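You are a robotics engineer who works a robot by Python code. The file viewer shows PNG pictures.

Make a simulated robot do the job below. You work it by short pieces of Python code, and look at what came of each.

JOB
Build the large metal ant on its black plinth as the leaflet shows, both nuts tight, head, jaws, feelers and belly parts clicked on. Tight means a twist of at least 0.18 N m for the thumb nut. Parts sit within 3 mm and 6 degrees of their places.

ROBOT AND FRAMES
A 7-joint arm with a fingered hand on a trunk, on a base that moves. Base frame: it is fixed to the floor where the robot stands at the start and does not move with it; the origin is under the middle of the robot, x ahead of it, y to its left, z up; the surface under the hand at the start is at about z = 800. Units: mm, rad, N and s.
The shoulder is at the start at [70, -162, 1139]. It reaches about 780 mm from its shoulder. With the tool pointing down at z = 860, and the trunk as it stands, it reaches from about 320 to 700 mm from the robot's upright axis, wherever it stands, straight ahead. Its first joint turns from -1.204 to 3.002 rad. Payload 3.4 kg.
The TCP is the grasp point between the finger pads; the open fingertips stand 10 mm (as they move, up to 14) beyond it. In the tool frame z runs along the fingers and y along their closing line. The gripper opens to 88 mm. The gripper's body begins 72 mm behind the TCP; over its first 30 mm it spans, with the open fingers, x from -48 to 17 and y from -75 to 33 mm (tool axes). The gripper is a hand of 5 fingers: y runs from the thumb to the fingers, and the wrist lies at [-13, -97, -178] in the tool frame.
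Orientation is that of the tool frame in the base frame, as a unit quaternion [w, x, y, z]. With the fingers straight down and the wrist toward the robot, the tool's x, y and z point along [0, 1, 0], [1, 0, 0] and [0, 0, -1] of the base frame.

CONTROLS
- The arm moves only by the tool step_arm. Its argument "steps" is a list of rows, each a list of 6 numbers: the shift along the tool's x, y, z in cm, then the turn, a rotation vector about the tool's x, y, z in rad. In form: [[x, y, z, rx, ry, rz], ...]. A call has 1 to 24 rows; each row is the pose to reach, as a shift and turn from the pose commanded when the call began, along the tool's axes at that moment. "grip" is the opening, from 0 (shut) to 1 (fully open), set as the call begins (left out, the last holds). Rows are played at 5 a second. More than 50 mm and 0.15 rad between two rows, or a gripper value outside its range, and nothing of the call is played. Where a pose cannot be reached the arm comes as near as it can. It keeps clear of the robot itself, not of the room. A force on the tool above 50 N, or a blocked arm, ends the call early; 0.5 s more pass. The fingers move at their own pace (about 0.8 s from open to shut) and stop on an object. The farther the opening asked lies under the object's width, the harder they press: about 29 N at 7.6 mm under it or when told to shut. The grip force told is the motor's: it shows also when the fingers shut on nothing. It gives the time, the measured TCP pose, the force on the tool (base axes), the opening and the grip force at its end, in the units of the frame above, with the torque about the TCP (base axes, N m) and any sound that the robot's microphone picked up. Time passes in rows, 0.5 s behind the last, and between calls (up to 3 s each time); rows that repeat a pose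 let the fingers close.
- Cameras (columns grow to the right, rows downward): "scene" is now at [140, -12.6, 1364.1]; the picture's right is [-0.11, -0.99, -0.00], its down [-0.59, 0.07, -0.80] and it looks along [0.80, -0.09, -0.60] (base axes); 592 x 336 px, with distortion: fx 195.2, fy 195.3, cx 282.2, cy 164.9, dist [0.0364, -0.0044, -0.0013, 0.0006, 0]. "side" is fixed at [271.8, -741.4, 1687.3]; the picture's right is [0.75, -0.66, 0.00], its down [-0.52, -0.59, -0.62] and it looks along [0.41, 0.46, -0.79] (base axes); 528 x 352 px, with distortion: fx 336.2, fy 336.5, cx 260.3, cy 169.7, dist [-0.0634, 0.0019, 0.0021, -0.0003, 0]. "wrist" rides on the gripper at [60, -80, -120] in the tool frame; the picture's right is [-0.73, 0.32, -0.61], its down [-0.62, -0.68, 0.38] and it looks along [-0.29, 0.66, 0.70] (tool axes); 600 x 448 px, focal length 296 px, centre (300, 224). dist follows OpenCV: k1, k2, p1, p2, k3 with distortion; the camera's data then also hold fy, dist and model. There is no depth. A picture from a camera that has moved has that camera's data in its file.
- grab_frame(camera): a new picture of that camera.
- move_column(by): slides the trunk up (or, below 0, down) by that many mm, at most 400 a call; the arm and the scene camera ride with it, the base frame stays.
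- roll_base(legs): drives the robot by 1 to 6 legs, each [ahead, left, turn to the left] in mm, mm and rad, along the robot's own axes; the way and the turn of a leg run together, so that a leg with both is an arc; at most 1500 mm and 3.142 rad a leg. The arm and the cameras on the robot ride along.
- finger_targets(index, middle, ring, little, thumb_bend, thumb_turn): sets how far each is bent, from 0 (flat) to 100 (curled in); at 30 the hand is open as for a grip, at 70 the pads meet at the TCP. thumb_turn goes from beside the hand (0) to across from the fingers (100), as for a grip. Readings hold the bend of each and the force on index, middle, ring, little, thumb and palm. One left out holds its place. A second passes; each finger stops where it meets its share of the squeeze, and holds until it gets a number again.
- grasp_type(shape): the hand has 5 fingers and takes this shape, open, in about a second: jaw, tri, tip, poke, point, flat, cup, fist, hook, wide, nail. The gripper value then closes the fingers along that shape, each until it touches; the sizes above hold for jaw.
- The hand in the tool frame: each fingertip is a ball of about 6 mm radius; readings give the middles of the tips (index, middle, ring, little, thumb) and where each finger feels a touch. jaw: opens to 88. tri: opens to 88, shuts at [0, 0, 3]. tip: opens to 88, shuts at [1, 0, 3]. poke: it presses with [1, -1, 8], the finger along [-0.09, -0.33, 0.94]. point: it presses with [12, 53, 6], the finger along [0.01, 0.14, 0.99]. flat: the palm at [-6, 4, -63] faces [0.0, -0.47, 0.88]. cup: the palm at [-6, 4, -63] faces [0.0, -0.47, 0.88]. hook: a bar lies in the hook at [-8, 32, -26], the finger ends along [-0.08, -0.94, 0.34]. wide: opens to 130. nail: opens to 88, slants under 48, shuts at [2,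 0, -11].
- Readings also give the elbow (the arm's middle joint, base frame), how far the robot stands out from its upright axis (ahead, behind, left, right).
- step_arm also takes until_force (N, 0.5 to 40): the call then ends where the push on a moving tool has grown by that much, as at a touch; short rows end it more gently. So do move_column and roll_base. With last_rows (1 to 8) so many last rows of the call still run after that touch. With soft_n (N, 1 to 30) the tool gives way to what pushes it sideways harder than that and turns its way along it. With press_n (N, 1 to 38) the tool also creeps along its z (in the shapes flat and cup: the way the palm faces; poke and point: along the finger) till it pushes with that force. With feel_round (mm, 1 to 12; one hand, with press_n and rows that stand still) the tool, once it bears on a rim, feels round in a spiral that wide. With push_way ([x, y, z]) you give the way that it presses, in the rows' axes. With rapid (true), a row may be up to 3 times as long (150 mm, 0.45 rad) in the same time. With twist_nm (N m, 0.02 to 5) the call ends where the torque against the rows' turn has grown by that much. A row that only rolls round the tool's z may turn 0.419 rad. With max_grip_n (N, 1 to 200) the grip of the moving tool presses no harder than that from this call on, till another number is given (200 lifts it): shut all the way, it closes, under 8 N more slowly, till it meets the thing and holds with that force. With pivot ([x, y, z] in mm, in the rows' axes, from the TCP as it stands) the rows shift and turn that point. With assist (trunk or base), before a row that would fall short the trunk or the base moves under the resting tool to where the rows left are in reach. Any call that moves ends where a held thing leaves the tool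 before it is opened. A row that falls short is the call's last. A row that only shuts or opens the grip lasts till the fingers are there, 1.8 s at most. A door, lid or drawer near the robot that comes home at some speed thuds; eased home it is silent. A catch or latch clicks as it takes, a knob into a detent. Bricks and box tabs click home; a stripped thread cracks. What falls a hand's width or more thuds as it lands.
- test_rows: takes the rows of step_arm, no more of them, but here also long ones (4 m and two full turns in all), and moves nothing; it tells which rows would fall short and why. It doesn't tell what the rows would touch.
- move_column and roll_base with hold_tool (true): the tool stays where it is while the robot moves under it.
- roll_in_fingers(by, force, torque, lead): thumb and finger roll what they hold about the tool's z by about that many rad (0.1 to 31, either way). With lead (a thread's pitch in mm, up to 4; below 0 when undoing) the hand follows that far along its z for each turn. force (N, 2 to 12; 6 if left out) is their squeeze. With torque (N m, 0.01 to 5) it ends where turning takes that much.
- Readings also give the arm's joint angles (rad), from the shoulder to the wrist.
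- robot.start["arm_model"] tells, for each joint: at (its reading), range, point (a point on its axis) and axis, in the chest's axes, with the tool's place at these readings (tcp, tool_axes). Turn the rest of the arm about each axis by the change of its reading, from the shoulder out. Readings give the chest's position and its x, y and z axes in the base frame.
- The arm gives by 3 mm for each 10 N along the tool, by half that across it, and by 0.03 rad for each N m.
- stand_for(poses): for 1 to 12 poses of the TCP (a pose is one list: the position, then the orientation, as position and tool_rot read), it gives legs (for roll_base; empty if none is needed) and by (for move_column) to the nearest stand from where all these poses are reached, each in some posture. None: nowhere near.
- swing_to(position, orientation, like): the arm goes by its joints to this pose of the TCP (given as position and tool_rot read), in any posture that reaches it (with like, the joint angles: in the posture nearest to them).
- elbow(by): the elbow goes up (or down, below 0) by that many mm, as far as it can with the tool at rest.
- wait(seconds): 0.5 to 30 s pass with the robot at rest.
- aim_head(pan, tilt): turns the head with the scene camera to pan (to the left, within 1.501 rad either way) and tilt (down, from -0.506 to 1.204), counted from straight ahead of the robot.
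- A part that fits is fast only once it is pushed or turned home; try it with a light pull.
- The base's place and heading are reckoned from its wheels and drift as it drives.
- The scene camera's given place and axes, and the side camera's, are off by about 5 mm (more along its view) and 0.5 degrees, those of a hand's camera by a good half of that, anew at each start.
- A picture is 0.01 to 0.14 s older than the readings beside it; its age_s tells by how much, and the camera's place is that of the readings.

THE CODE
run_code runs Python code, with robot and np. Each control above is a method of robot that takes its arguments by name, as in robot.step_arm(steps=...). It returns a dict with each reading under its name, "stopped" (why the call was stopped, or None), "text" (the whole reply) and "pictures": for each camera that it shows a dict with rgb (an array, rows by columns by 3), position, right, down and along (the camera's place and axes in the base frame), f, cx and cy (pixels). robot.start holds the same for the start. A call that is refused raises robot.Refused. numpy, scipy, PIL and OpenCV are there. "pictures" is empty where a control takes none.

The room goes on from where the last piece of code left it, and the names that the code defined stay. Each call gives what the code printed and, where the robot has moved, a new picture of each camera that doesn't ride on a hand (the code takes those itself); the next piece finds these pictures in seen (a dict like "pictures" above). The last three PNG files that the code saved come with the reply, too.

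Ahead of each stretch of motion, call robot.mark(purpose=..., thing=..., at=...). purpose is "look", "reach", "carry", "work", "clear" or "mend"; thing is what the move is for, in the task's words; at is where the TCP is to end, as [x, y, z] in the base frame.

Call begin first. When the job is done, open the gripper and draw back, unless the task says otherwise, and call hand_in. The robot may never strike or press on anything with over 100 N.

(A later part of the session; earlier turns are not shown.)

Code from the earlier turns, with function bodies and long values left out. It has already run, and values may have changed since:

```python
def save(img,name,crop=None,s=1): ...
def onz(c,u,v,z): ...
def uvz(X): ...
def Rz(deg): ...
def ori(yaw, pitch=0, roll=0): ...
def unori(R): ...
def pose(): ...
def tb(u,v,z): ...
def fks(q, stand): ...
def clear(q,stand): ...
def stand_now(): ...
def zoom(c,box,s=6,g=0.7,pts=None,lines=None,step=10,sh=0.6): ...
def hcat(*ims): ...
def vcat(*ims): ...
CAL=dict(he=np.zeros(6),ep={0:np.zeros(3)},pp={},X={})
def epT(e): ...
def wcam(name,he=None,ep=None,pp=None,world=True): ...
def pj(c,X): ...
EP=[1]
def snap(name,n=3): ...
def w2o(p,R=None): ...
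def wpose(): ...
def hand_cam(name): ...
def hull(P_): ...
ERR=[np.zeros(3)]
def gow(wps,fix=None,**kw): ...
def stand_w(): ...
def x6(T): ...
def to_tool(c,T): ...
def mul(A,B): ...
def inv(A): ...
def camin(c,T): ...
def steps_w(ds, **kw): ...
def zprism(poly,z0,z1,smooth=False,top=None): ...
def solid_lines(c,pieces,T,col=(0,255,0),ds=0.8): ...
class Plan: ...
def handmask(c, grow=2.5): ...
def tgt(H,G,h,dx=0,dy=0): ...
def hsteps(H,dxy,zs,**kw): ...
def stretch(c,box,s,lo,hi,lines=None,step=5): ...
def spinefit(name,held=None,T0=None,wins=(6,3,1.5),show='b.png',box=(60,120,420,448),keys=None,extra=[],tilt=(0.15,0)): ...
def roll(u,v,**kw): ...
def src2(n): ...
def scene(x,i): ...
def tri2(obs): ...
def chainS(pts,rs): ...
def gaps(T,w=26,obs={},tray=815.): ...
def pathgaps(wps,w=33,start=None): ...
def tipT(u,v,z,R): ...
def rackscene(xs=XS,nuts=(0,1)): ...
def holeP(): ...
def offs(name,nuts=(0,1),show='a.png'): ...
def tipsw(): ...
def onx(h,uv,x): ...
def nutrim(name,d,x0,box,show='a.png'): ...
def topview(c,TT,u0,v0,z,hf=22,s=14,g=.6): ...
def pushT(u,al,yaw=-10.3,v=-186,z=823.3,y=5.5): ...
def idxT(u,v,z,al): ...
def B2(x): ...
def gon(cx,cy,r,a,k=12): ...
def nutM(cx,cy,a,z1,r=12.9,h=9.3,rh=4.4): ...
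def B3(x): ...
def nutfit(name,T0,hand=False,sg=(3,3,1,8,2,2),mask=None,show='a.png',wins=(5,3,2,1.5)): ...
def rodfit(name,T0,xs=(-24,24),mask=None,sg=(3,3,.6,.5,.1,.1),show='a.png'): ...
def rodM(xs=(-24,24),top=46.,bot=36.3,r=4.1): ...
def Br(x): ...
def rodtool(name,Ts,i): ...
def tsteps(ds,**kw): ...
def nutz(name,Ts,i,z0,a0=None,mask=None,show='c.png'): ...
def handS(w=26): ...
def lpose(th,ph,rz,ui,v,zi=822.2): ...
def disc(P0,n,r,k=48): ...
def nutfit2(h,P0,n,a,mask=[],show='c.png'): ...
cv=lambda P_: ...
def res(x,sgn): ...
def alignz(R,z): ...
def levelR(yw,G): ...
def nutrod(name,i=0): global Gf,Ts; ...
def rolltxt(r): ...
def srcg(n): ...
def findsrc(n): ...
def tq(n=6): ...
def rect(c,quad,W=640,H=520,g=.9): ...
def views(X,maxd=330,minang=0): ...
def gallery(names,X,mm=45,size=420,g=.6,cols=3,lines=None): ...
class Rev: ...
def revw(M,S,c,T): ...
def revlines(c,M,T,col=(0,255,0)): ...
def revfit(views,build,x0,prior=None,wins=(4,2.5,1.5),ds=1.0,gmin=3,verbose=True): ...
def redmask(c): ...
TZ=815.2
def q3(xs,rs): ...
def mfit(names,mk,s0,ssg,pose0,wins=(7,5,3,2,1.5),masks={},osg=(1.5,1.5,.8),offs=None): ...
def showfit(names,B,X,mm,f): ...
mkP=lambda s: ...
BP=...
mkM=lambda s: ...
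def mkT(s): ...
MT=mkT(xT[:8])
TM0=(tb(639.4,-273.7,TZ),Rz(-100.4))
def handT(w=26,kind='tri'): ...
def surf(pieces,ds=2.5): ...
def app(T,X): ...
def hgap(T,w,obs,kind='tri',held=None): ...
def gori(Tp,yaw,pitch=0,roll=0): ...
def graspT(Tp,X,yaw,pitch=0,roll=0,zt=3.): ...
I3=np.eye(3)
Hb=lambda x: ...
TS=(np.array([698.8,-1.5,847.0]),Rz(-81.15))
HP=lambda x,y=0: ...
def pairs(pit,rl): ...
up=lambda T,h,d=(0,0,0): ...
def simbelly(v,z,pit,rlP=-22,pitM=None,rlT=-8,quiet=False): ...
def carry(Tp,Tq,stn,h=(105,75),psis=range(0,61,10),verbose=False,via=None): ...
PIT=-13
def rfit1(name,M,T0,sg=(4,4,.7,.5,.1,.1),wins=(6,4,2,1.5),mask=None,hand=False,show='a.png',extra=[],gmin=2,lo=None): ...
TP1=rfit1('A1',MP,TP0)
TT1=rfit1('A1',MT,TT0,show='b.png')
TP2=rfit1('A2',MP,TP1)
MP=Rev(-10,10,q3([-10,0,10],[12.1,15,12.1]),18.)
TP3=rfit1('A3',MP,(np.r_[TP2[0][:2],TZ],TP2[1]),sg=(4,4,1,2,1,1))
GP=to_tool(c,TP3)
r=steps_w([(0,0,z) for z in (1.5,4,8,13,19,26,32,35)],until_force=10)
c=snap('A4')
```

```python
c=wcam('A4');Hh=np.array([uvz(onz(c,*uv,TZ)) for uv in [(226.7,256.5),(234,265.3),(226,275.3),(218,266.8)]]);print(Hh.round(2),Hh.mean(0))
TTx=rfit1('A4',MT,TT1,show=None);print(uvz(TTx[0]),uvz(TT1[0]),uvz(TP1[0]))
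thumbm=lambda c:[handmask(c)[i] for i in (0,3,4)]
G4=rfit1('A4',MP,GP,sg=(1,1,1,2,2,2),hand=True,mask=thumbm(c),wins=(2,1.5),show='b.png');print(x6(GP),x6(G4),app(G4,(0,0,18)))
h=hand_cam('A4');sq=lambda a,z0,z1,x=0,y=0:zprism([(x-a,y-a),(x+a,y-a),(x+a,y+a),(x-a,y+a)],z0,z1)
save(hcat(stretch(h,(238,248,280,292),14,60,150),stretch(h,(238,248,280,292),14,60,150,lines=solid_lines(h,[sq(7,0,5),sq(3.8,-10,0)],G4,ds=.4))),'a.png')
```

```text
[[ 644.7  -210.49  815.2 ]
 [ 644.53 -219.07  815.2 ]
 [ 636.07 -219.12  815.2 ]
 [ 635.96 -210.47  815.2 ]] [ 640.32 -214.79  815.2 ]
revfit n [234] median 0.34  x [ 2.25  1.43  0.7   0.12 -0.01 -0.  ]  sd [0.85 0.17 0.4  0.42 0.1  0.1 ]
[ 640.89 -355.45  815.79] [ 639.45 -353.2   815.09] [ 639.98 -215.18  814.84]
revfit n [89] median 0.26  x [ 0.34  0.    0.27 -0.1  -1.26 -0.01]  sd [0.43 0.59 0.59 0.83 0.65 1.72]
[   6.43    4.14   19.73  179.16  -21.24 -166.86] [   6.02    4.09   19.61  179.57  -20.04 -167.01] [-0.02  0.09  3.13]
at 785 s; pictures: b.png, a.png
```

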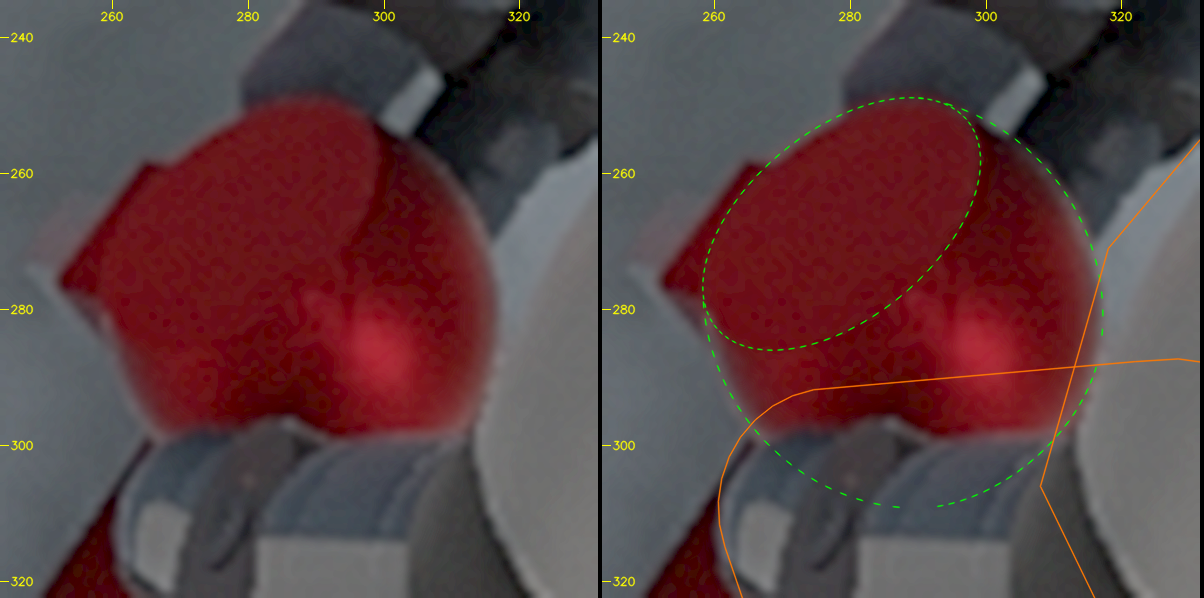

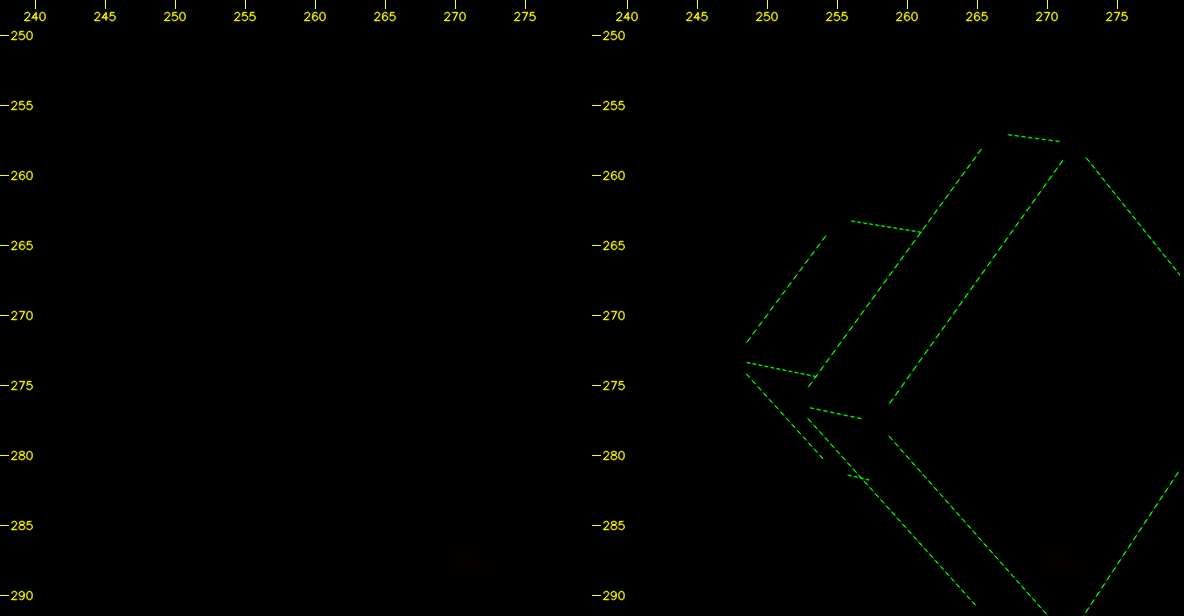

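```python
FOOT=[sq(7,0,5),sq(3.8,-10,0)]
save(hcat(stretch(h,(238,248,280,292),14,10,85),stretch(h,(238,248,280,292),14,10,85,lines=solid_lines(h,FOOT,G4,ds=.4))),'a.png')
GP=G4;p,R=wpose()
T1=tgt(HP(-56),GP,0);print(uvz(T1[0]),unori(T1[1]))
for v in (-30,-10):
    pl=Plan();pl.go([(tb(645,-190,935),R),(tb(655,-90,948),ori(-5,PIT,-22))]);pl.stand(v=v,u=29);pl.go([up(T1,72,tb(0,-30,0)),up(T1,25)]);pl.go([T1])
    pl=Plan();pl.stand(v=v,u=29,hold=True);pl.go([(tb(645,-190,935),R),(tb(655,-90,948),ori(-5,PIT,-22)),up(T1,72,tb(0,-30,0)),up(T1,25)]);pl.go([T1])
```

```text
[668.37 182.26 867.88] [  8.44 -12.84 -20.13]
go       ok clr  72 mg 0.27 |q6| 0.57 [-0.05  2.26 -0.75  1.83 -1.61  0.83 -2.02] psi 32 clr 76 [655. -90. 948.] [ -5. -13. -22.]
stand    ok clr  76 mg 0.31 |q6| 0.83 [-0.05  2.26 -0.75  1.83 -1.61  0.83 -2.02] psi 32 clr 76 [654. -19. 948.] [ -5. -13. -22.]
go       ok clr  54 mg 0.27 |q6| 0.83 [-0.86  2.29  0.06  1.44 -1.51  0.85 -2.06] psi 33 clr 54 [668. 182. 893.] [  8. -13. -20.]
go       ok clr  44 mg 0.21 |q6| 0.80 [-0.94  2.3   0.07  1.42 -1.53  0.8  -2.02] psi 30 clr 44 [668. 182. 868.] [  8. -13. -20.]
stand    ok clr  82 mg 0.37 |q6| 0.35 [ 0.18  2.19 -1.51  1.78 -1.96  0.35 -1.84] psi 13 clr 82 [ 639. -218.  875.] [-11. -13. -22.]
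go       ok clr  54 mg 0.17 |q6| 0.32 [-0.86  2.4  -0.08  1.44 -1.36  0.72 -2.08] psi 22 clr 54 [668. 182. 893.] [  8. -13. -20.]
go       ok clr  42 mg 0.16 |q6| 0.68 [-0.94  2.4  -0.07  1.42 -1.39  0.68 -2.04] psi 20 clr 42 [668. 182. 868.] [  8. -13. -20.]
go       ok clr  72 mg 0.27 |q6| 0.57 [-0.05  2.26 -0.75  1.83 -1.61  0.83 -2.02] psi 32 clr 76 [655. -90. 948.] [ -5. -13. -22.]
stand    ok clr  76 mg 0.31 |q6| 0.83 [-0.05  2.26 -0.75  1.83 -1.61  0.83 -2.02] psi 32 clr 77 [654.   1. 948.] [ -5. -13. -22.]
go       ok clr  55 mg 0.31 |q6| 0.83 [-0.79  2.25  0.01  1.5  -1.56  0.84 -2.04] psi 34 clr 55 [668. 182. 893.] [  8. -13. -20.]
go       ok clr  45 mg 0.28 |q6| 0.79 [-0.88  2.25  0.03  1.48 -1.59  0.79 -1.99] psi 31 clr 45 [668. 182. 868.] [  8. -13. -20.]
stand    ok clr  78 mg 0.37 |q6| 0.28 [ 0.18  2.19 -1.57  1.75 -1.96  0.28 -1.87] psi 10 clr 78 [ 639. -218.  875.] [-11. -13. -22.]
go       ok clr  55 mg 0.14 |q6| 0.22 [-0.81  2.43 -0.2   1.5  -1.34  0.63 -2.08] psi 17 clr 55 [668. 182. 893.] [  8. -13. -20.]
go       ok clr  43 mg 0.14 |q6| 0.58 [-0.9   2.43 -0.19  1.48 -1.36  0.58 -2.02] psi 15 clr 43 [668. 182. 868.] [  8. -13. -20.]
at 785 s; pictures: a.png
```

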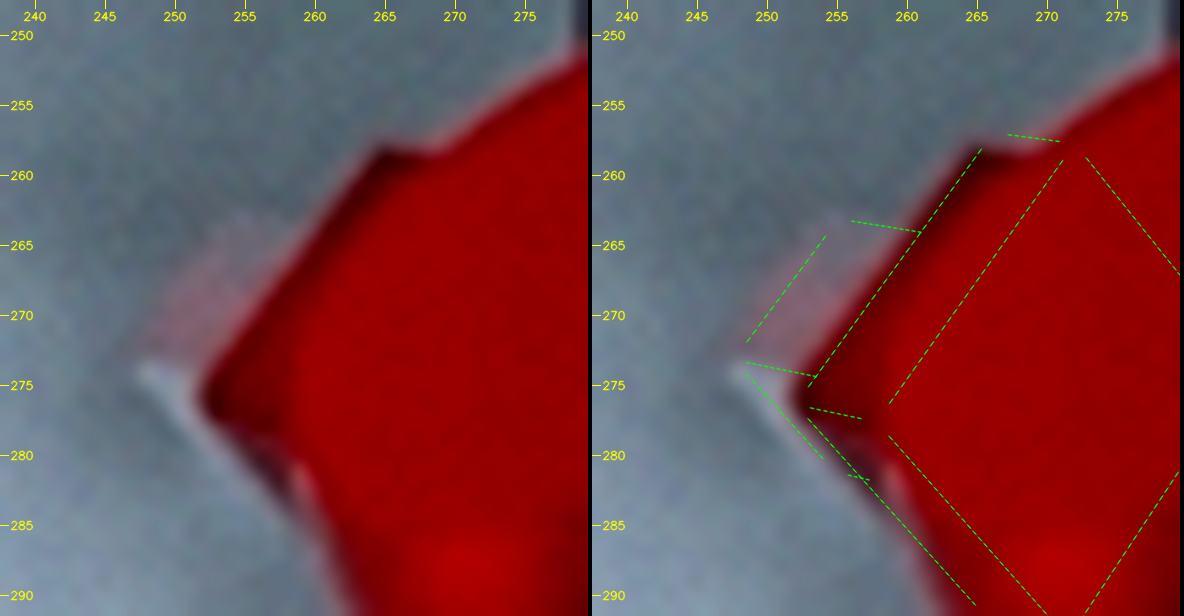

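```python
Rg=wcam('A3')['tR'].T@Rz(-100.4);GP=(app(G4,(0,0,18))-Rg@np.array([0,0,18.]),Rg);print(x6(GP))
T1=tgt(HP(-56),GP,0);p,R=wpose()
r=gow([(tb(645,-190,935),R),(tb(655,-90,950),ori(-5,PIT,-22))],fix=0)
r=roll(29,-10)
r=gow([up(T1,78,tb(0,-45,0)),up(T1,52,tb(0,3,0))+(20,)],fix=0)
c=snap('A5');Ts=spinefit('A5',T0=TS,wins=(10,6,3,1.5),box=(60,100,420,448),extra=[hull(pj(c,app(mul((c['tp'],c['tR']),GP),np.vstack([MP.cloud()*1.1,[[-8,-8,-12],[-8,8,-12]]]))))])
```

```text
[   6.5     4.08   19.43  179.8   -21.76 -167.1 ]
t 786.6 F [0.6, 0.3, 0.0] T [0.01, -0.01, -0.01] w 20.9 ff 15.3 [7.8, 8.0, 0.0, 0.1, 15.4, 0.0] q [-0.045, 2.265, -0.749, 1.836, -1.599, 0.838, -2.019]
   > touch: [[5.9, 13.1, 3.3], [-6.8, 13.0, 3.1], -, -, [-1.3, -15.4, 1.8]]
   world [ 627.9  -207.76  948.8 ] [ -5.31 -13.18 -22.23] err [ 1.05  2.26 -1.2 ] psi 32 clear 76
t 788.1 F [0.0, -0.1, -0.5] T [0.0, 0.0, 0.04] w 20.9 ff 16.3 [8.0, 7.8, 0.0, 0.0, 15.4, 0.0] q [-0.044, 2.265, -0.75, 1.838, -1.599, 0.836, -2.019]
   > touch: [[6.1, 12.2, 3.9], [-6.6, 12.8, 3.2], -, -, [-1.3, -15.7, 1.9]]
stand uv [  25.31   -6.31 1126.9 ] hrel 65.41746943499362 elbow [414.0, -168.5, 1307.4]
   world [ 642.36 -123.07  949.1 ] [654.04  -1.67 949.1 ] [ -5.5  -13.31 -22.26] stand [  30.47  -11.1    66.87 1126.9 ]
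   corrected stand [  30.47   -9.38   66.87 1126.9 ]
t 790.9 F [0.4, 0.2, 0.0] T [0.02, -0.01, -0.01] w 20.4 ff 16.2 [7.8, 8.0, 0.1, 0.0, 15.2, 0.0] q [-0.717, 2.279, -0.009, 1.518, -1.531, 0.906, -2.082]
   > touch: [[5.9, 12.8, 2.6], [-6.6, 11.9, 2.6], -, -, [-0.2, -15.4, 1.8]]
   world [692.38  57.23 919.4 ] [  8.52 -12.8  -21.91] err [ 1.24 -0.83 -0.45] psi 34 clear 68
edgefit n 341 median 0.08 x [699.51  -1.22 847.23 -81.22] sd [0.13 0.13 0.32 0.04]
at 791 s; pictures: scene, side, b.png
```

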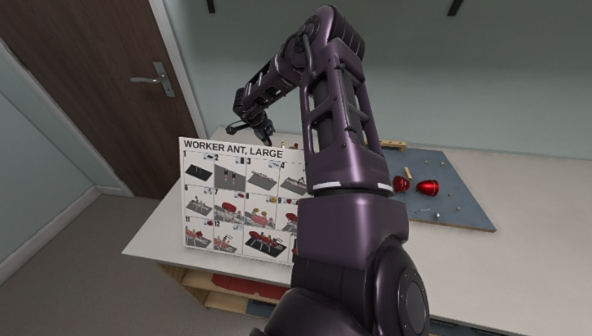

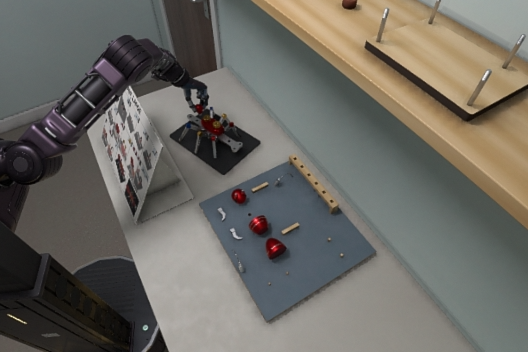

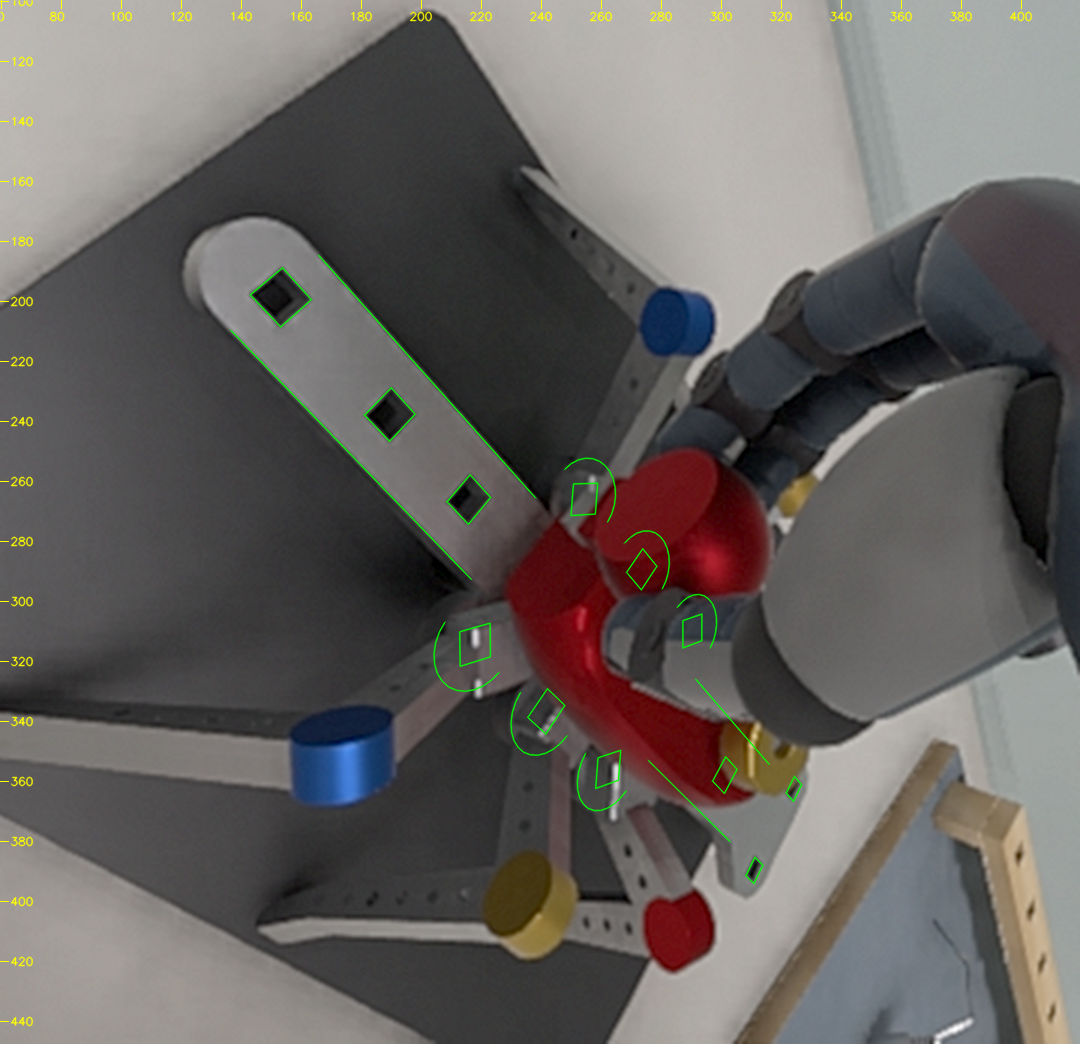

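```python
def heldmask(c,G,M,grow=1.08):
    X=M.cloud();X=(X-X.mean(0))*grow+X.mean(0);return [hull(pj(c,app(mul((c['tp'],c['tR']),G),np.vstack([X,[[-6,-6,-12],[-6,6,-12],[6,-6,-12],[6,6,-12]]]))))]
def rel(c,Ts,G,x,y=0):
    E=mul(inv(mul(Ts,(np.array([x,y,0.]),I3))),mul((c['tp'],c['tR']),G));print('   part in hole frame',x6(E).round(2),'peg tip',app(E,(0,0,-10)).round(2));return E
H=mul(Ts,Hb(-56));T1=tgt(H,GP,13.5,dx=-.5);p,R=wpose();rel(c,Ts,GP,-56);ERR[0]=np.zeros(3)
r=gow([(T1[0]+[0,0,16]+H[1]@[-1.5,0,0],T1[1],10),T1+(6,)],fix=0,until_force=6)
c=snap('A6');Ts=spinefit('A6',T0=Ts,box=(120,150,360,380),extra=heldmask(c,GP,MP));E=rel(c,Ts,GP,-56)
h=hand_cam('A6');save(hcat(zoom(h,(225,240,325,320),6,g=.55),zoom(h,(225,240,325,320),6,g=.55,lines=solid_lines(h,FOOT,GP,ds=.4)+revlines(h,MP,GP))),'a.png')
```

```text
part in hole frame [-1.77  1.32 51.17 -0.04 -0.25  0.02] peg tip [-1.73  1.32 41.17]
t 793.0 F [0.1, -0.1, -0.2] T [-0.01, -0.01, 0.01] w 19.4 ff 15.7 [7.7, 6.9, 0.0, 0.1, 15.2, 0.0] q [-0.817, 2.267, 0.003, 1.511, -1.583, 0.833, -2.004]
   > touch: [[6.9, 13.1, 4.4], [-6.9, 11.6, 3.7], -, -, [0.0, -14.6, 2.2]]
   world [692.05  54.62 882.7 ] [  8.41 -12.74 -21.41] err [ 0.74 -1.18  0.97] psi 32 clear 50
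edgefit n 276 median 0.06 x [700.03  -1.39 846.58 -81.35] sd [0.13 0.13 0.28 0.04]
   part in hole frame [ 0.42  0.   15.12 -0.13  0.24  0.09] peg tip [0.38 0.02 5.12]
at 793 s; pictures: scene, side, b.png, a.png
```

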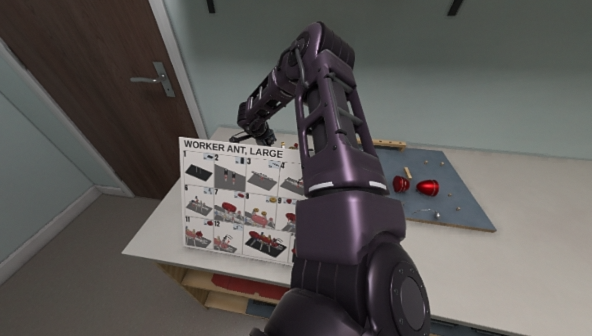

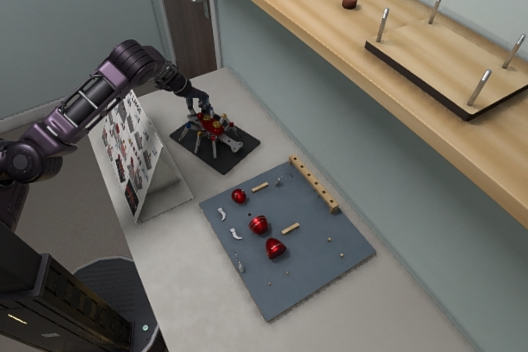

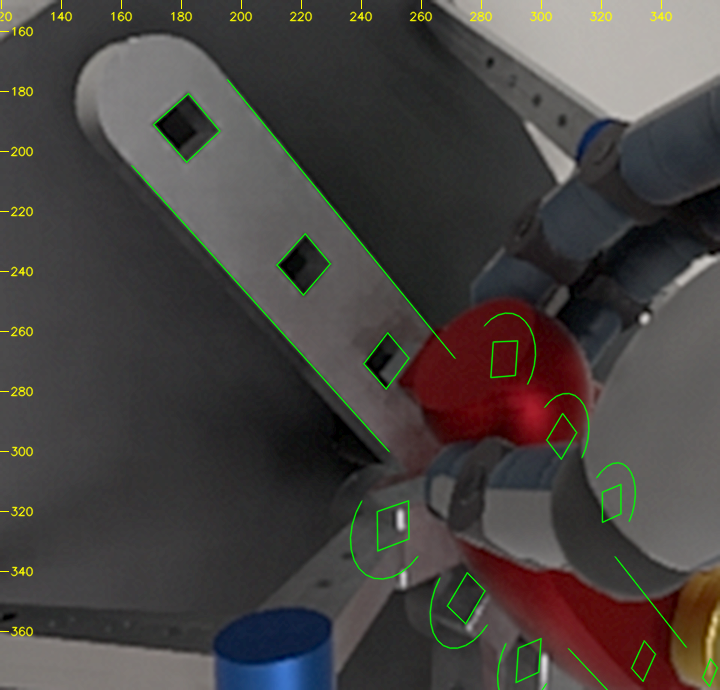

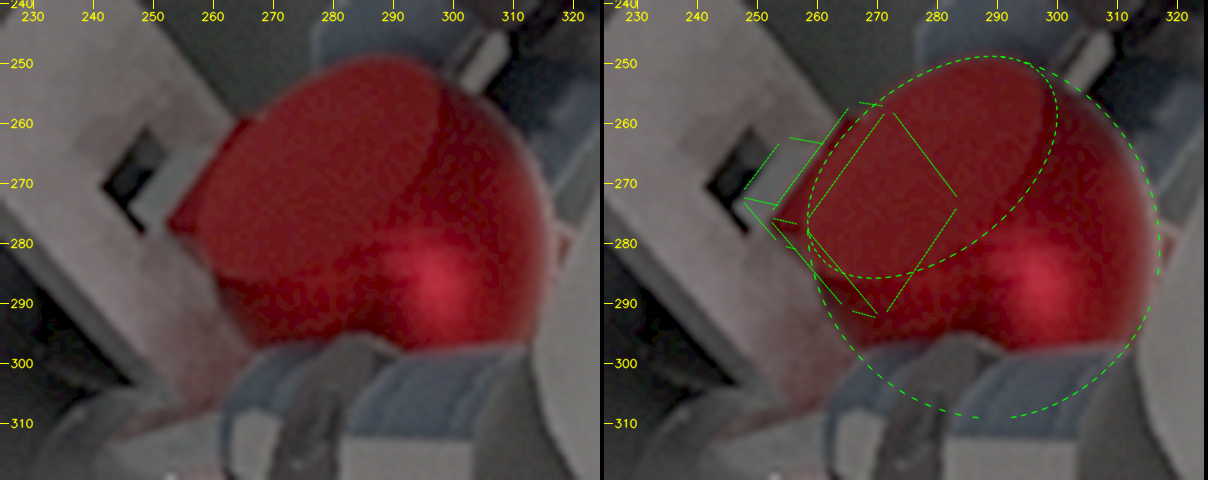

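```python
h4=hand_cam('A4');b=(236,250,276,290)
Hh=to_tool(c,mul(Ts,Hb(-56)));hl=lambda z:(pj(h,app(Hh,[(-4,-4,z),(4,-4,z),(4,4,z),(-4,4,z),(-4,-4,z)])),(255,255,0))
save(vcat(hcat(stretch(h4,b,15,10,85),stretch(h,b,15,0,75)),hcat(stretch(h,b,15,0,75,lines=solid_lines(h,FOOT,GP,ds=.4)+[hl(0)]),stretch(h,b,15,0,75,lines=[hl(0),hl(5.1)]))),'a.png')
```

```text
at 793 s; pictures: a.png
```

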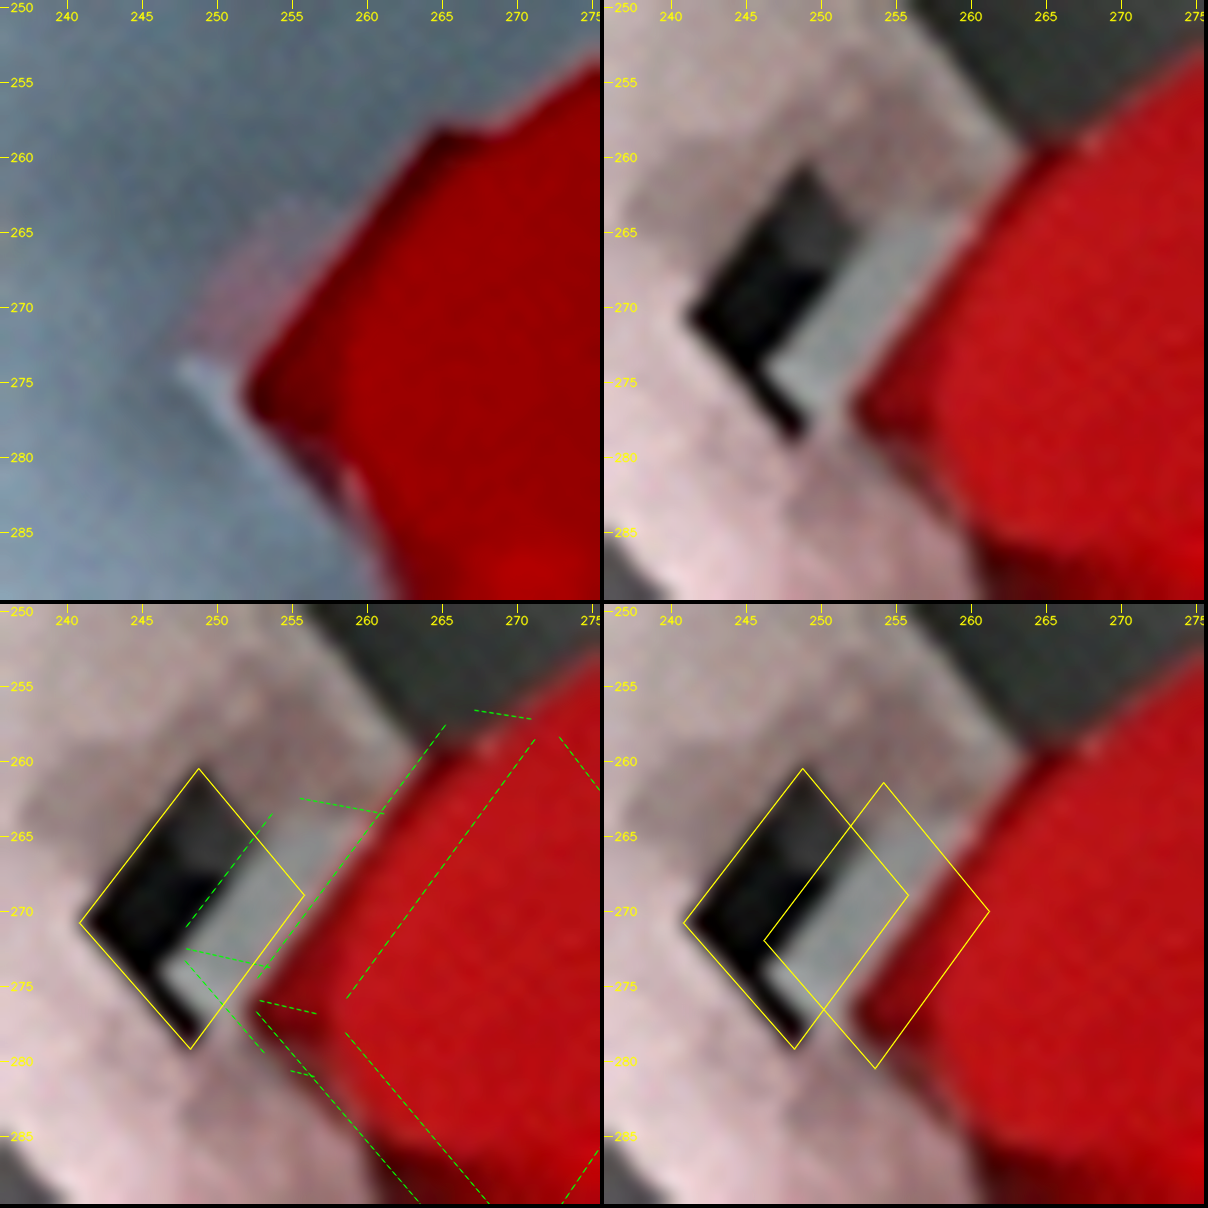

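```python
def onplane(c,uv,T,z):
    o=camin(c,T);d=T[1].T@(c['M']@np.array([(uv[0]-300)/296.3,(uv[1]-224)/296.3,1]));return o+d*(z-o[2])/d[2]
for z in (4,5.1,6): print(z,[onplane(h,uv,Hh,z).round(2) for uv in [(245.9,273.7),(253.7,264.0)]])
print([onplane(h,uv,Hh,15.1).round(2) for uv in [(251.8,276.7),(264.3,259)]])
print([onplane(h4,uv,GP,0).round(2) for uv in [(251.4,275.9),(264.8,257.7)]],[onplane(h4,uv,GP,-10).round(2) for uv in [(246.8,273.6),(254.8,262.6)]])
```

```text
4 [array([-2.63, -4.39,  4.  ]), array([-2.34,  3.22,  4.  ])]
5.1 [array([-3.41, -4.82,  5.1 ]), array([-3.12,  2.73,  5.1 ])]
6 [array([-4.04, -5.17,  6.  ]), array([-3.76,  2.33,  6.  ])]
[array([-6.13, -7.33, 15.1 ]), array([-6.43,  5.17, 15.1 ])]
[array([-7.11, -7.23, -0.  ]), array([-7.17,  5.88,  0.  ])] [array([ -3.33,  -4.4 , -10.  ]), array([ -3.52,   3.8 , -10.  ])]
at 793 s; pictures: none, as the robot has not moved
```

```python
H=mul(Ts,Hb(-56))
r=hsteps(H,(-.7,.85),[.5,2,3.5,5,6.5,8,10,12,14,15.5],until_force=5)
c=snap('A7');Ts=spinefit('A7',T0=Ts,box=(120,150,360,380),extra=heldmask(c,GP,MP),show=None);E=rel(c,Ts,GP,-56)
h=hand_cam('A7');save(hcat(zoom(h,(225,240,325,320),6,g=.55),zoom(h,(225,240,325,320),6,g=.55,lines=solid_lines(h,FOOT,GP,ds=.4)+revlines(h,MP,GP))),'a.png')
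```

```text
t 795.6 F [0.2, -0.2, -0.9] T [0.03, -0.02, -0.05] w 15.0 ff 16.0 [8.2, 7.5, 0.0, 0.1, 13.9, 0.0] q [-0.862, 2.272, 0.017, 1.494, -1.588, 0.815, -1.988]
   > touch: [[8.2, 13.0, 4.4], [-7.5, 11.7, 4.4], -, -, [-1.1, -14.3, 1.9]]
   > stopped in row 10: the force on the tool changed by as much as was asked; the commanded pose now lies on the row's line, as far along as the tool got
   moved [  0.42   3.01 -10.7 ] world [692.47  57.63 872.  ] [  8.41 -12.74 -21.41] clear 46
edgefit n 258 median 0.07 x [699.51  -0.26 846.93 -81.28] sd [0.13 0.13 0.27 0.04]
   part in hole frame [-1.26  1.28  4.06 -0.2   0.24  0.09] peg tip [-1.3   1.3  -5.94]
at 796 s; pictures: scene, side, a.png
```

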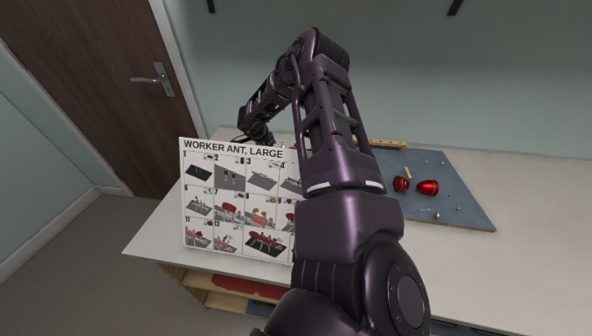

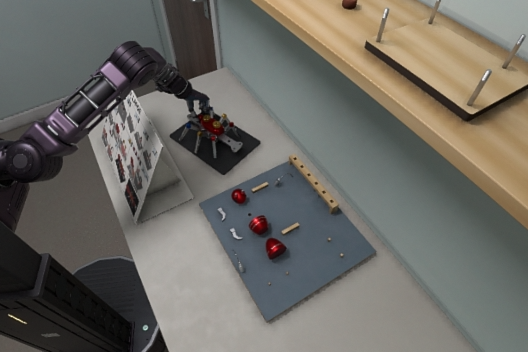

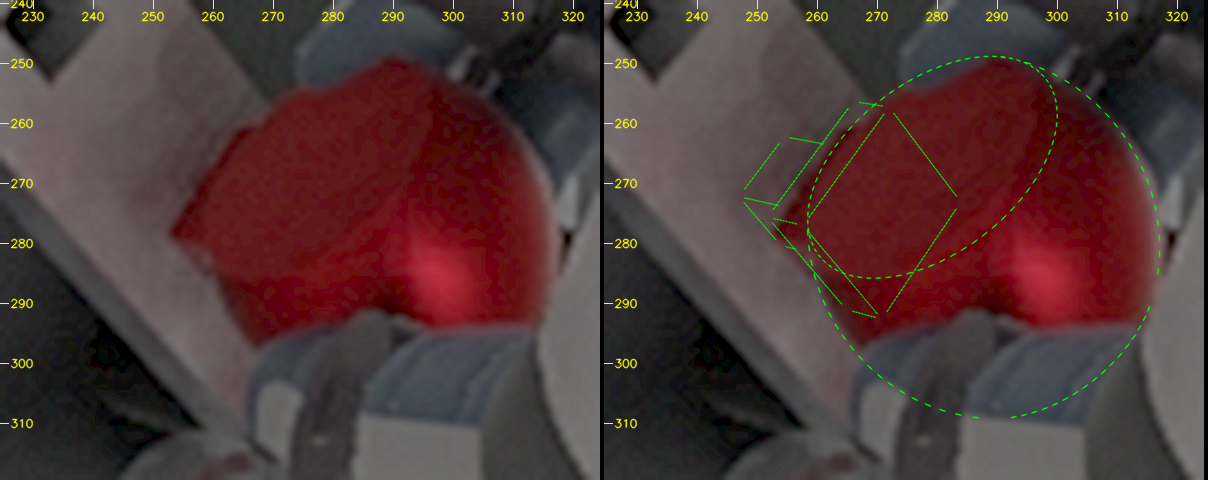

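```python
Hh=to_tool(c,mul(Ts,Hb(-56)))
for z in (0,1,2,3,4): print(z,[onplane(h,uv,Hh,z).round(2) for uv in [(252.5,278.6),(264.6,260.5)]])
print(r['fingertips'],r['bend'])
G7=rfit1('A7',MP,mul(Hh,(np.array([0,0,3.]),I3)),sg=(.4,.4,3,1,2,2),hand=True,mask=thumbm(c)+[np.array([[270,235],[292,235],[286,253],[270,259]])],wins=(3,2,1.5),show='b.png');print(x6(mul(inv(Hh),G7)))
save(zoom(h,(225,215,345,335),9,g=.5),'a.png')
```

```text
0 [array([-3.64, -4.84,  0.  ]), array([-4.29,  8.03,  0.  ])]
1 [array([-4.39, -5.24,  1.  ]), array([-5.04,  7.53,  1.  ])]
2 [array([-5.14, -5.64,  2.  ]), array([-5.79,  7.04,  2.  ])]
3 [array([-5.89, -6.03,  3.  ]), array([-6.53,  6.54,  3.  ])]
4 [array([-6.65, -6.43,  4.  ]), array([-7.28,  6.05,  4.  ])]
[[8.4, 13.3, 4.2], [-8.5, 13.2, 3.9], [-22.6, -2.0, -54.5], [-30.5, -4.9, -59.2], [-0.8, -15.4, 2.1]] [63.0, 64.0, 100.0, 100.0, 60.0, 100.0]
revfit n [44] median 0.37  x [-0.13  0.18  0.71  0.2  -0.83 -1.4 ]  sd [0.36 0.35 0.58 0.92 1.33 1.36]
[-0.13  0.18  3.71  0.2  -0.83 -1.4 ]
at 796 s; pictures: b.png, a.png
```

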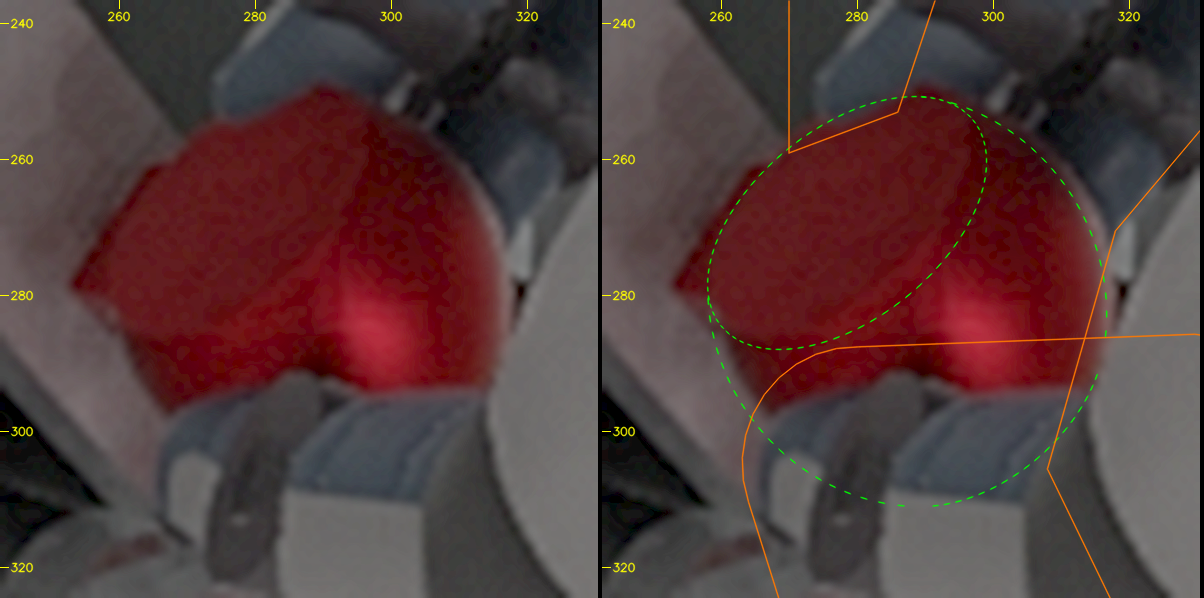

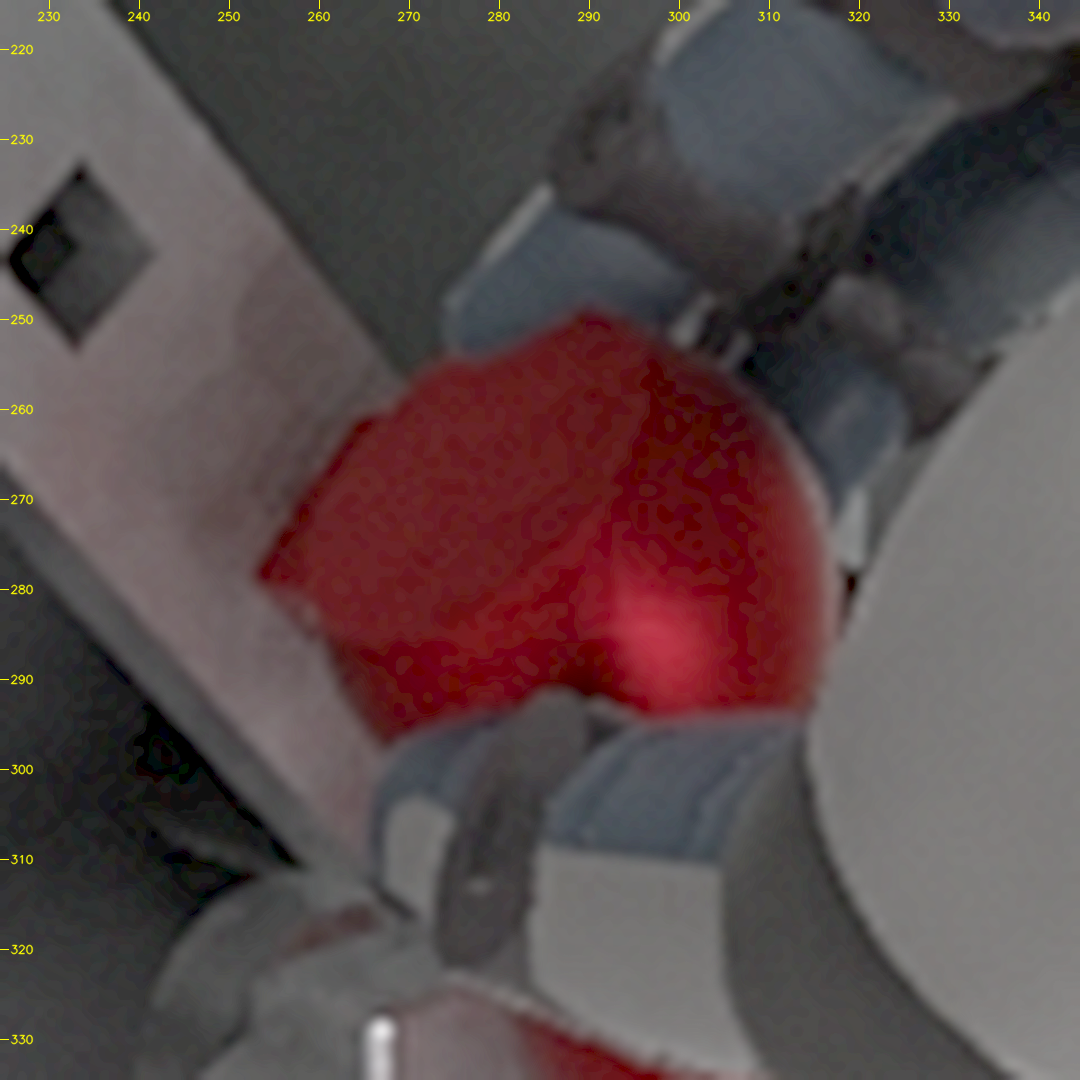

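```python
robot.mark(purpose='work',thing='small belly part',at=[float(a) for a in pose()[0]-[0,0,3.5]])
r=hsteps(H,(0,0),[1,2,3,4,5,6,7,8,9],until_force=16);print(r['fingertips'])
def footz(name,uv=None):
    c=wcam(name);h=hand_cam(name);Hh=to_tool(c,mul(Ts,Hb(-56)))
    save(hcat(zoom(h,(225,240,325,320),6,g=.55),zoom(h,(225,240,325,320),6,g=.55,lines=solid_lines(h,[sq(6.5,0,5)],Hh,ds=.4)+revlines(h,MP,Hh))),'a.png')
c=snap('A8');Ts=spinefit('A8',T0=Ts,extra=heldmask(c,GP,MP),show=None);E=rel(c,Ts,GP,-56);footz('A8')
```

```text
t 797.8 F [0.6, -3.2, 6.3] T [-0.05, -0.12, 0.03] w 16.6 ff 16.1 [7.0, 12.8, 0.0, 0.0, 14.6, 0.1] q [-0.887, 2.272, 0.023, 1.489, -1.602, 0.799, -1.977]
   > touch: [[6.8, 12.3, 2.8], [-7.0, 11.9, 3.4], -, -, [-1.4, -15.3, 2.0]]
   > heard: snap
   moved [-0.77 -1.32 -6.2 ] world [691.71  56.31 865.8 ] [  8.83 -12.67 -21.54] clear 43
[[7.3, 12.2, 2.5], [-6.9, 12.6, 2.9], [-22.6, -2.0, -54.5], [-30.5, -4.9, -59.2], [-1.6, -16.3, 1.7]]
edgefit n 253 median 0.09 x [699.45  -1.08 846.93 -81.24] sd [0.14 0.13 0.25 0.05]
   part in hole frame [-0.81  0.58 -2.13  0.21  0.11  0.16] peg tip [ -0.83   0.61 -12.13]
at 798 s; pictures: scene, side, a.png
```

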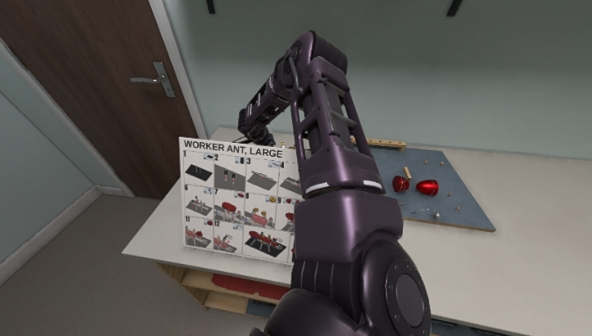

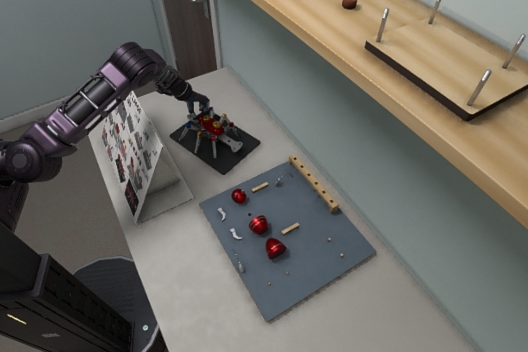

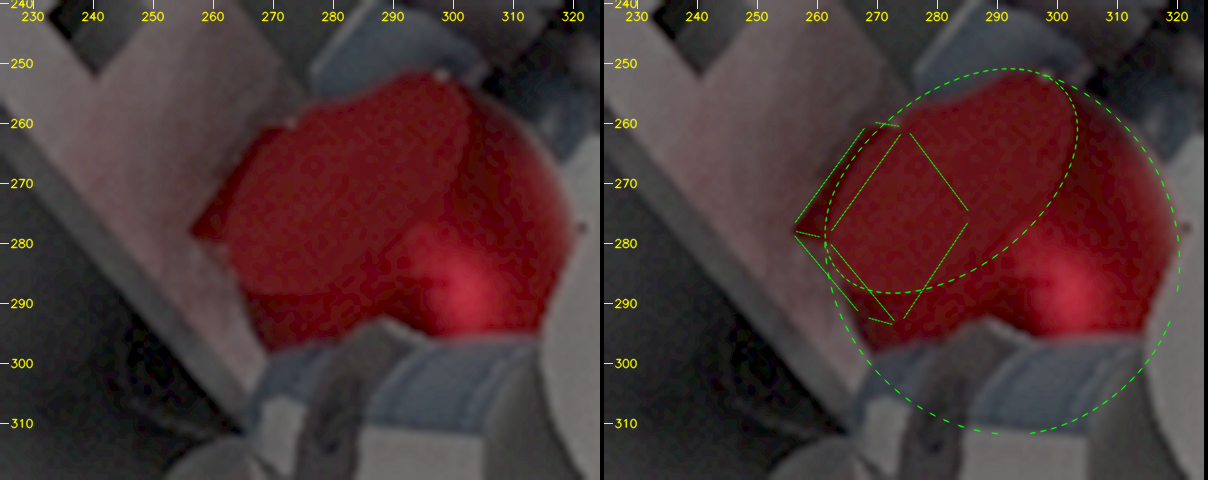

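```python
r=hsteps(H,(0,0),[-1.5,-3,-4,-4.8,-5.6,-6.3,-6.3,-6.3],until_force=11)
c=snap('A9');Ts=spinefit('A9',T0=Ts,extra=heldmask(c,GP,MP),show=None);E=rel(c,Ts,GP,-56);footz('A9')
```

```text
t 799.6 F [-0.2, -2.3, -7.8] T [-0.01, 0.02, 0.05] w 15.7 ff 16.1 [9.1, 8.2, 0.1, 0.0, 13.8, 0.0] q [-0.869, 2.269, 0.016, 1.499, -1.599, 0.803, -1.986]
   > mean force: [-1.35, -2.2, -7.22]
   > touch: [[6.6, 13.7, 3.5], [-6.8, 11.6, 4.5], -, -, [-1.5, -13.6, 1.7]]
   moved [-0.19 -0.3   1.6 ] world [691.51  56.01 867.4 ] [  9.05 -12.88 -21.52] clear 44
edgefit n 257 median 0.09 x [699.09  -0.54 847.33 -81.2 ] sd [0.13 0.13 0.25 0.04]
   part in hole frame [ 0.04  0.59 -0.93  0.37  0.13 -0.06] peg tip [  0.02   0.58 -10.93]
at 800 s; pictures: scene, side, a.png
```

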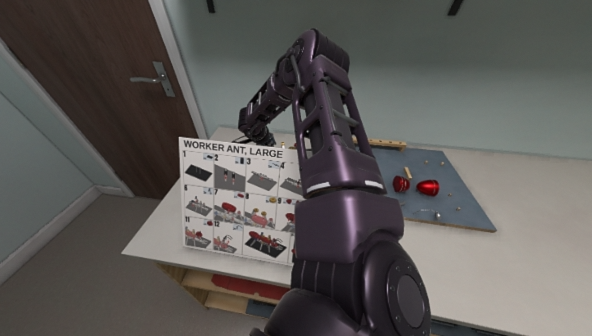

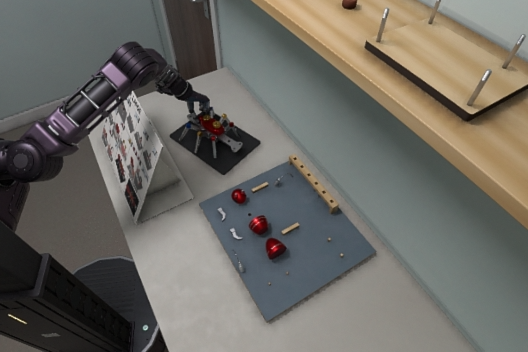

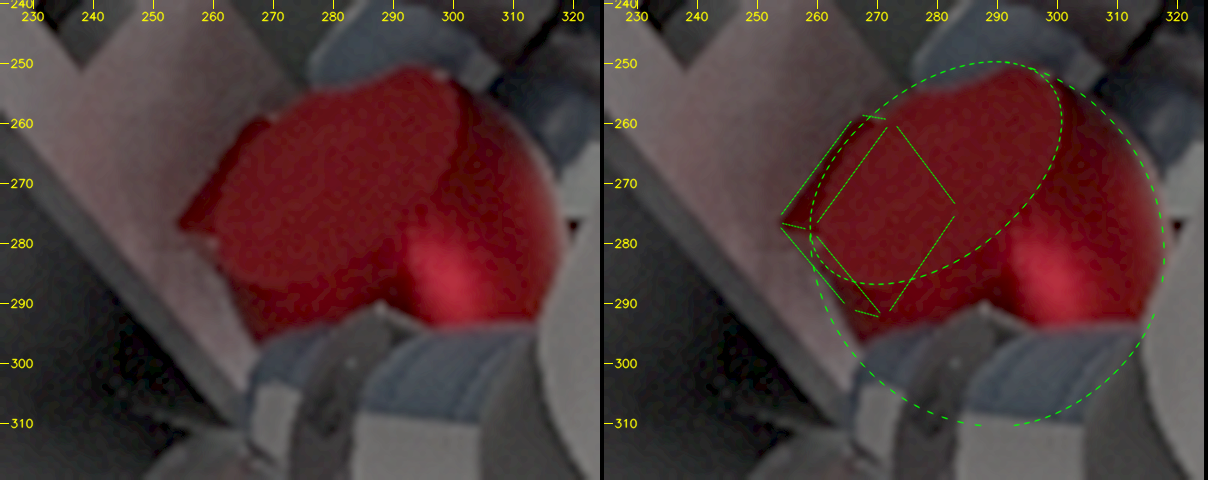

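```python
PITM=-14;stn=stand_now();print(stand_w())
B=[graspT(T,(-4,0,23),90,PITM,0) for T in (TM0,mul(Ts,Hb(-84)))]
for a in carry(*B,stn): print(a)
p,R=wpose()
for yw in (0,-15,-30):
    pl=Plan();pl.go([(p+[0,0,45],R),(tb(660,100,950),ori(2+yw*.3,-13,-12)),(tb(650,-100,945),ori(-6+yw,-13,0)),up(B[0],70,tb(0,20,0)),B[0]]);pl.go([up(B[0],108),up(B[1],78),B[1]])
def jcheck(q0,q1,stn,n=16):
    Re,te=epT(CAL['ep'][EP[0]]);o=[]
    for t in np.linspace(0,1,n+1):
        q=q0+(np.array(q1)-q0)*t;_,T,R,_=fks(q,stn);o.append(np.r_[uvz(Re@T+te),unori(Re@R),clear(q,stn)])
    return np.array(o).round()
```

```text
[  30.44   -9.28   66.87 1126.2 ]
(np.float64(0.18), 60, np.float64(0.43), 40, array([ 1.09,  2.24, -2.04,  1.37,  2.17, -0.46, -0.01]), array([-0.78,  2.29, -0.17,  1.5 ,  1.97, -0.43,  1.01]))
(np.float64(0.17), 48, np.float64(0.57), 50, array([ 1.24,  2.28, -2.01,  1.37,  1.94, -0.57,  0.1 ]), array([-0.82,  1.95,  0.29,  1.5 ,  1.5 , -0.83,  1.12]))
(np.float64(0.1), 58, np.float64(0.27), 30, array([ 0.94,  2.19, -2.06,  1.37,  2.48, -0.38, -0.21]), array([-0.84,  2.45, -0.34,  1.5 ,  2.45, -0.28,  0.68]))
(np.float64(0.1), 34, np.float64(0.69), 60, array([ 1.38,  2.32, -1.97,  1.37,  1.77, -0.68,  0.16]), array([-0.83,  1.94,  0.32,  1.5 ,  1.48, -0.84,  1.12]))
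go       ok clr  45 mg 0.02 |q6| 0.54 [ 1.39  2.33 -1.96  1.37 -1.39  0.69 -2.98] psi 61 clr 175 [ 640. -270.  841.] [-10. -14.  -0.]
go       ok clr  35 mg 0.02 |q6| 0.70 [-0.82  1.95  0.29  1.5  -1.64  0.82 -2.02] psi 55 clr 51 [658. 212. 873.] [  9. -14.   0.]
go       ok clr  45 mg 0.02 |q6| 0.53 [ 1.37  2.32 -1.97  1.37 -1.37  0.68 -2.98] psi 60 clr 175 [ 640. -270.  841.] [-10. -14.  -0.]
go       ok clr  35 mg 0.02 |q6| 0.69 [-0.82  1.95  0.29  1.5  -1.64  0.82 -2.02] psi 55 clr 51 [658. 212. 873.] [  9. -14.   0.]
go       ok clr  45 mg 0.02 |q6| 0.54 [ 1.37  2.32 -1.97  1.37 -1.37  0.68 -2.98] psi 60 clr 175 [ 640. -270.  841.] [-10. -14.  -0.]
go       ok clr  35 mg 0.02 |q6| 0.69 [-0.82  1.95  0.29  1.5  -1.64  0.82 -2.02] psi 55 clr 51 [658. 212. 873.] [  9. -14.   0.]
at 800 s; pictures: none, as the robot has not moved
```

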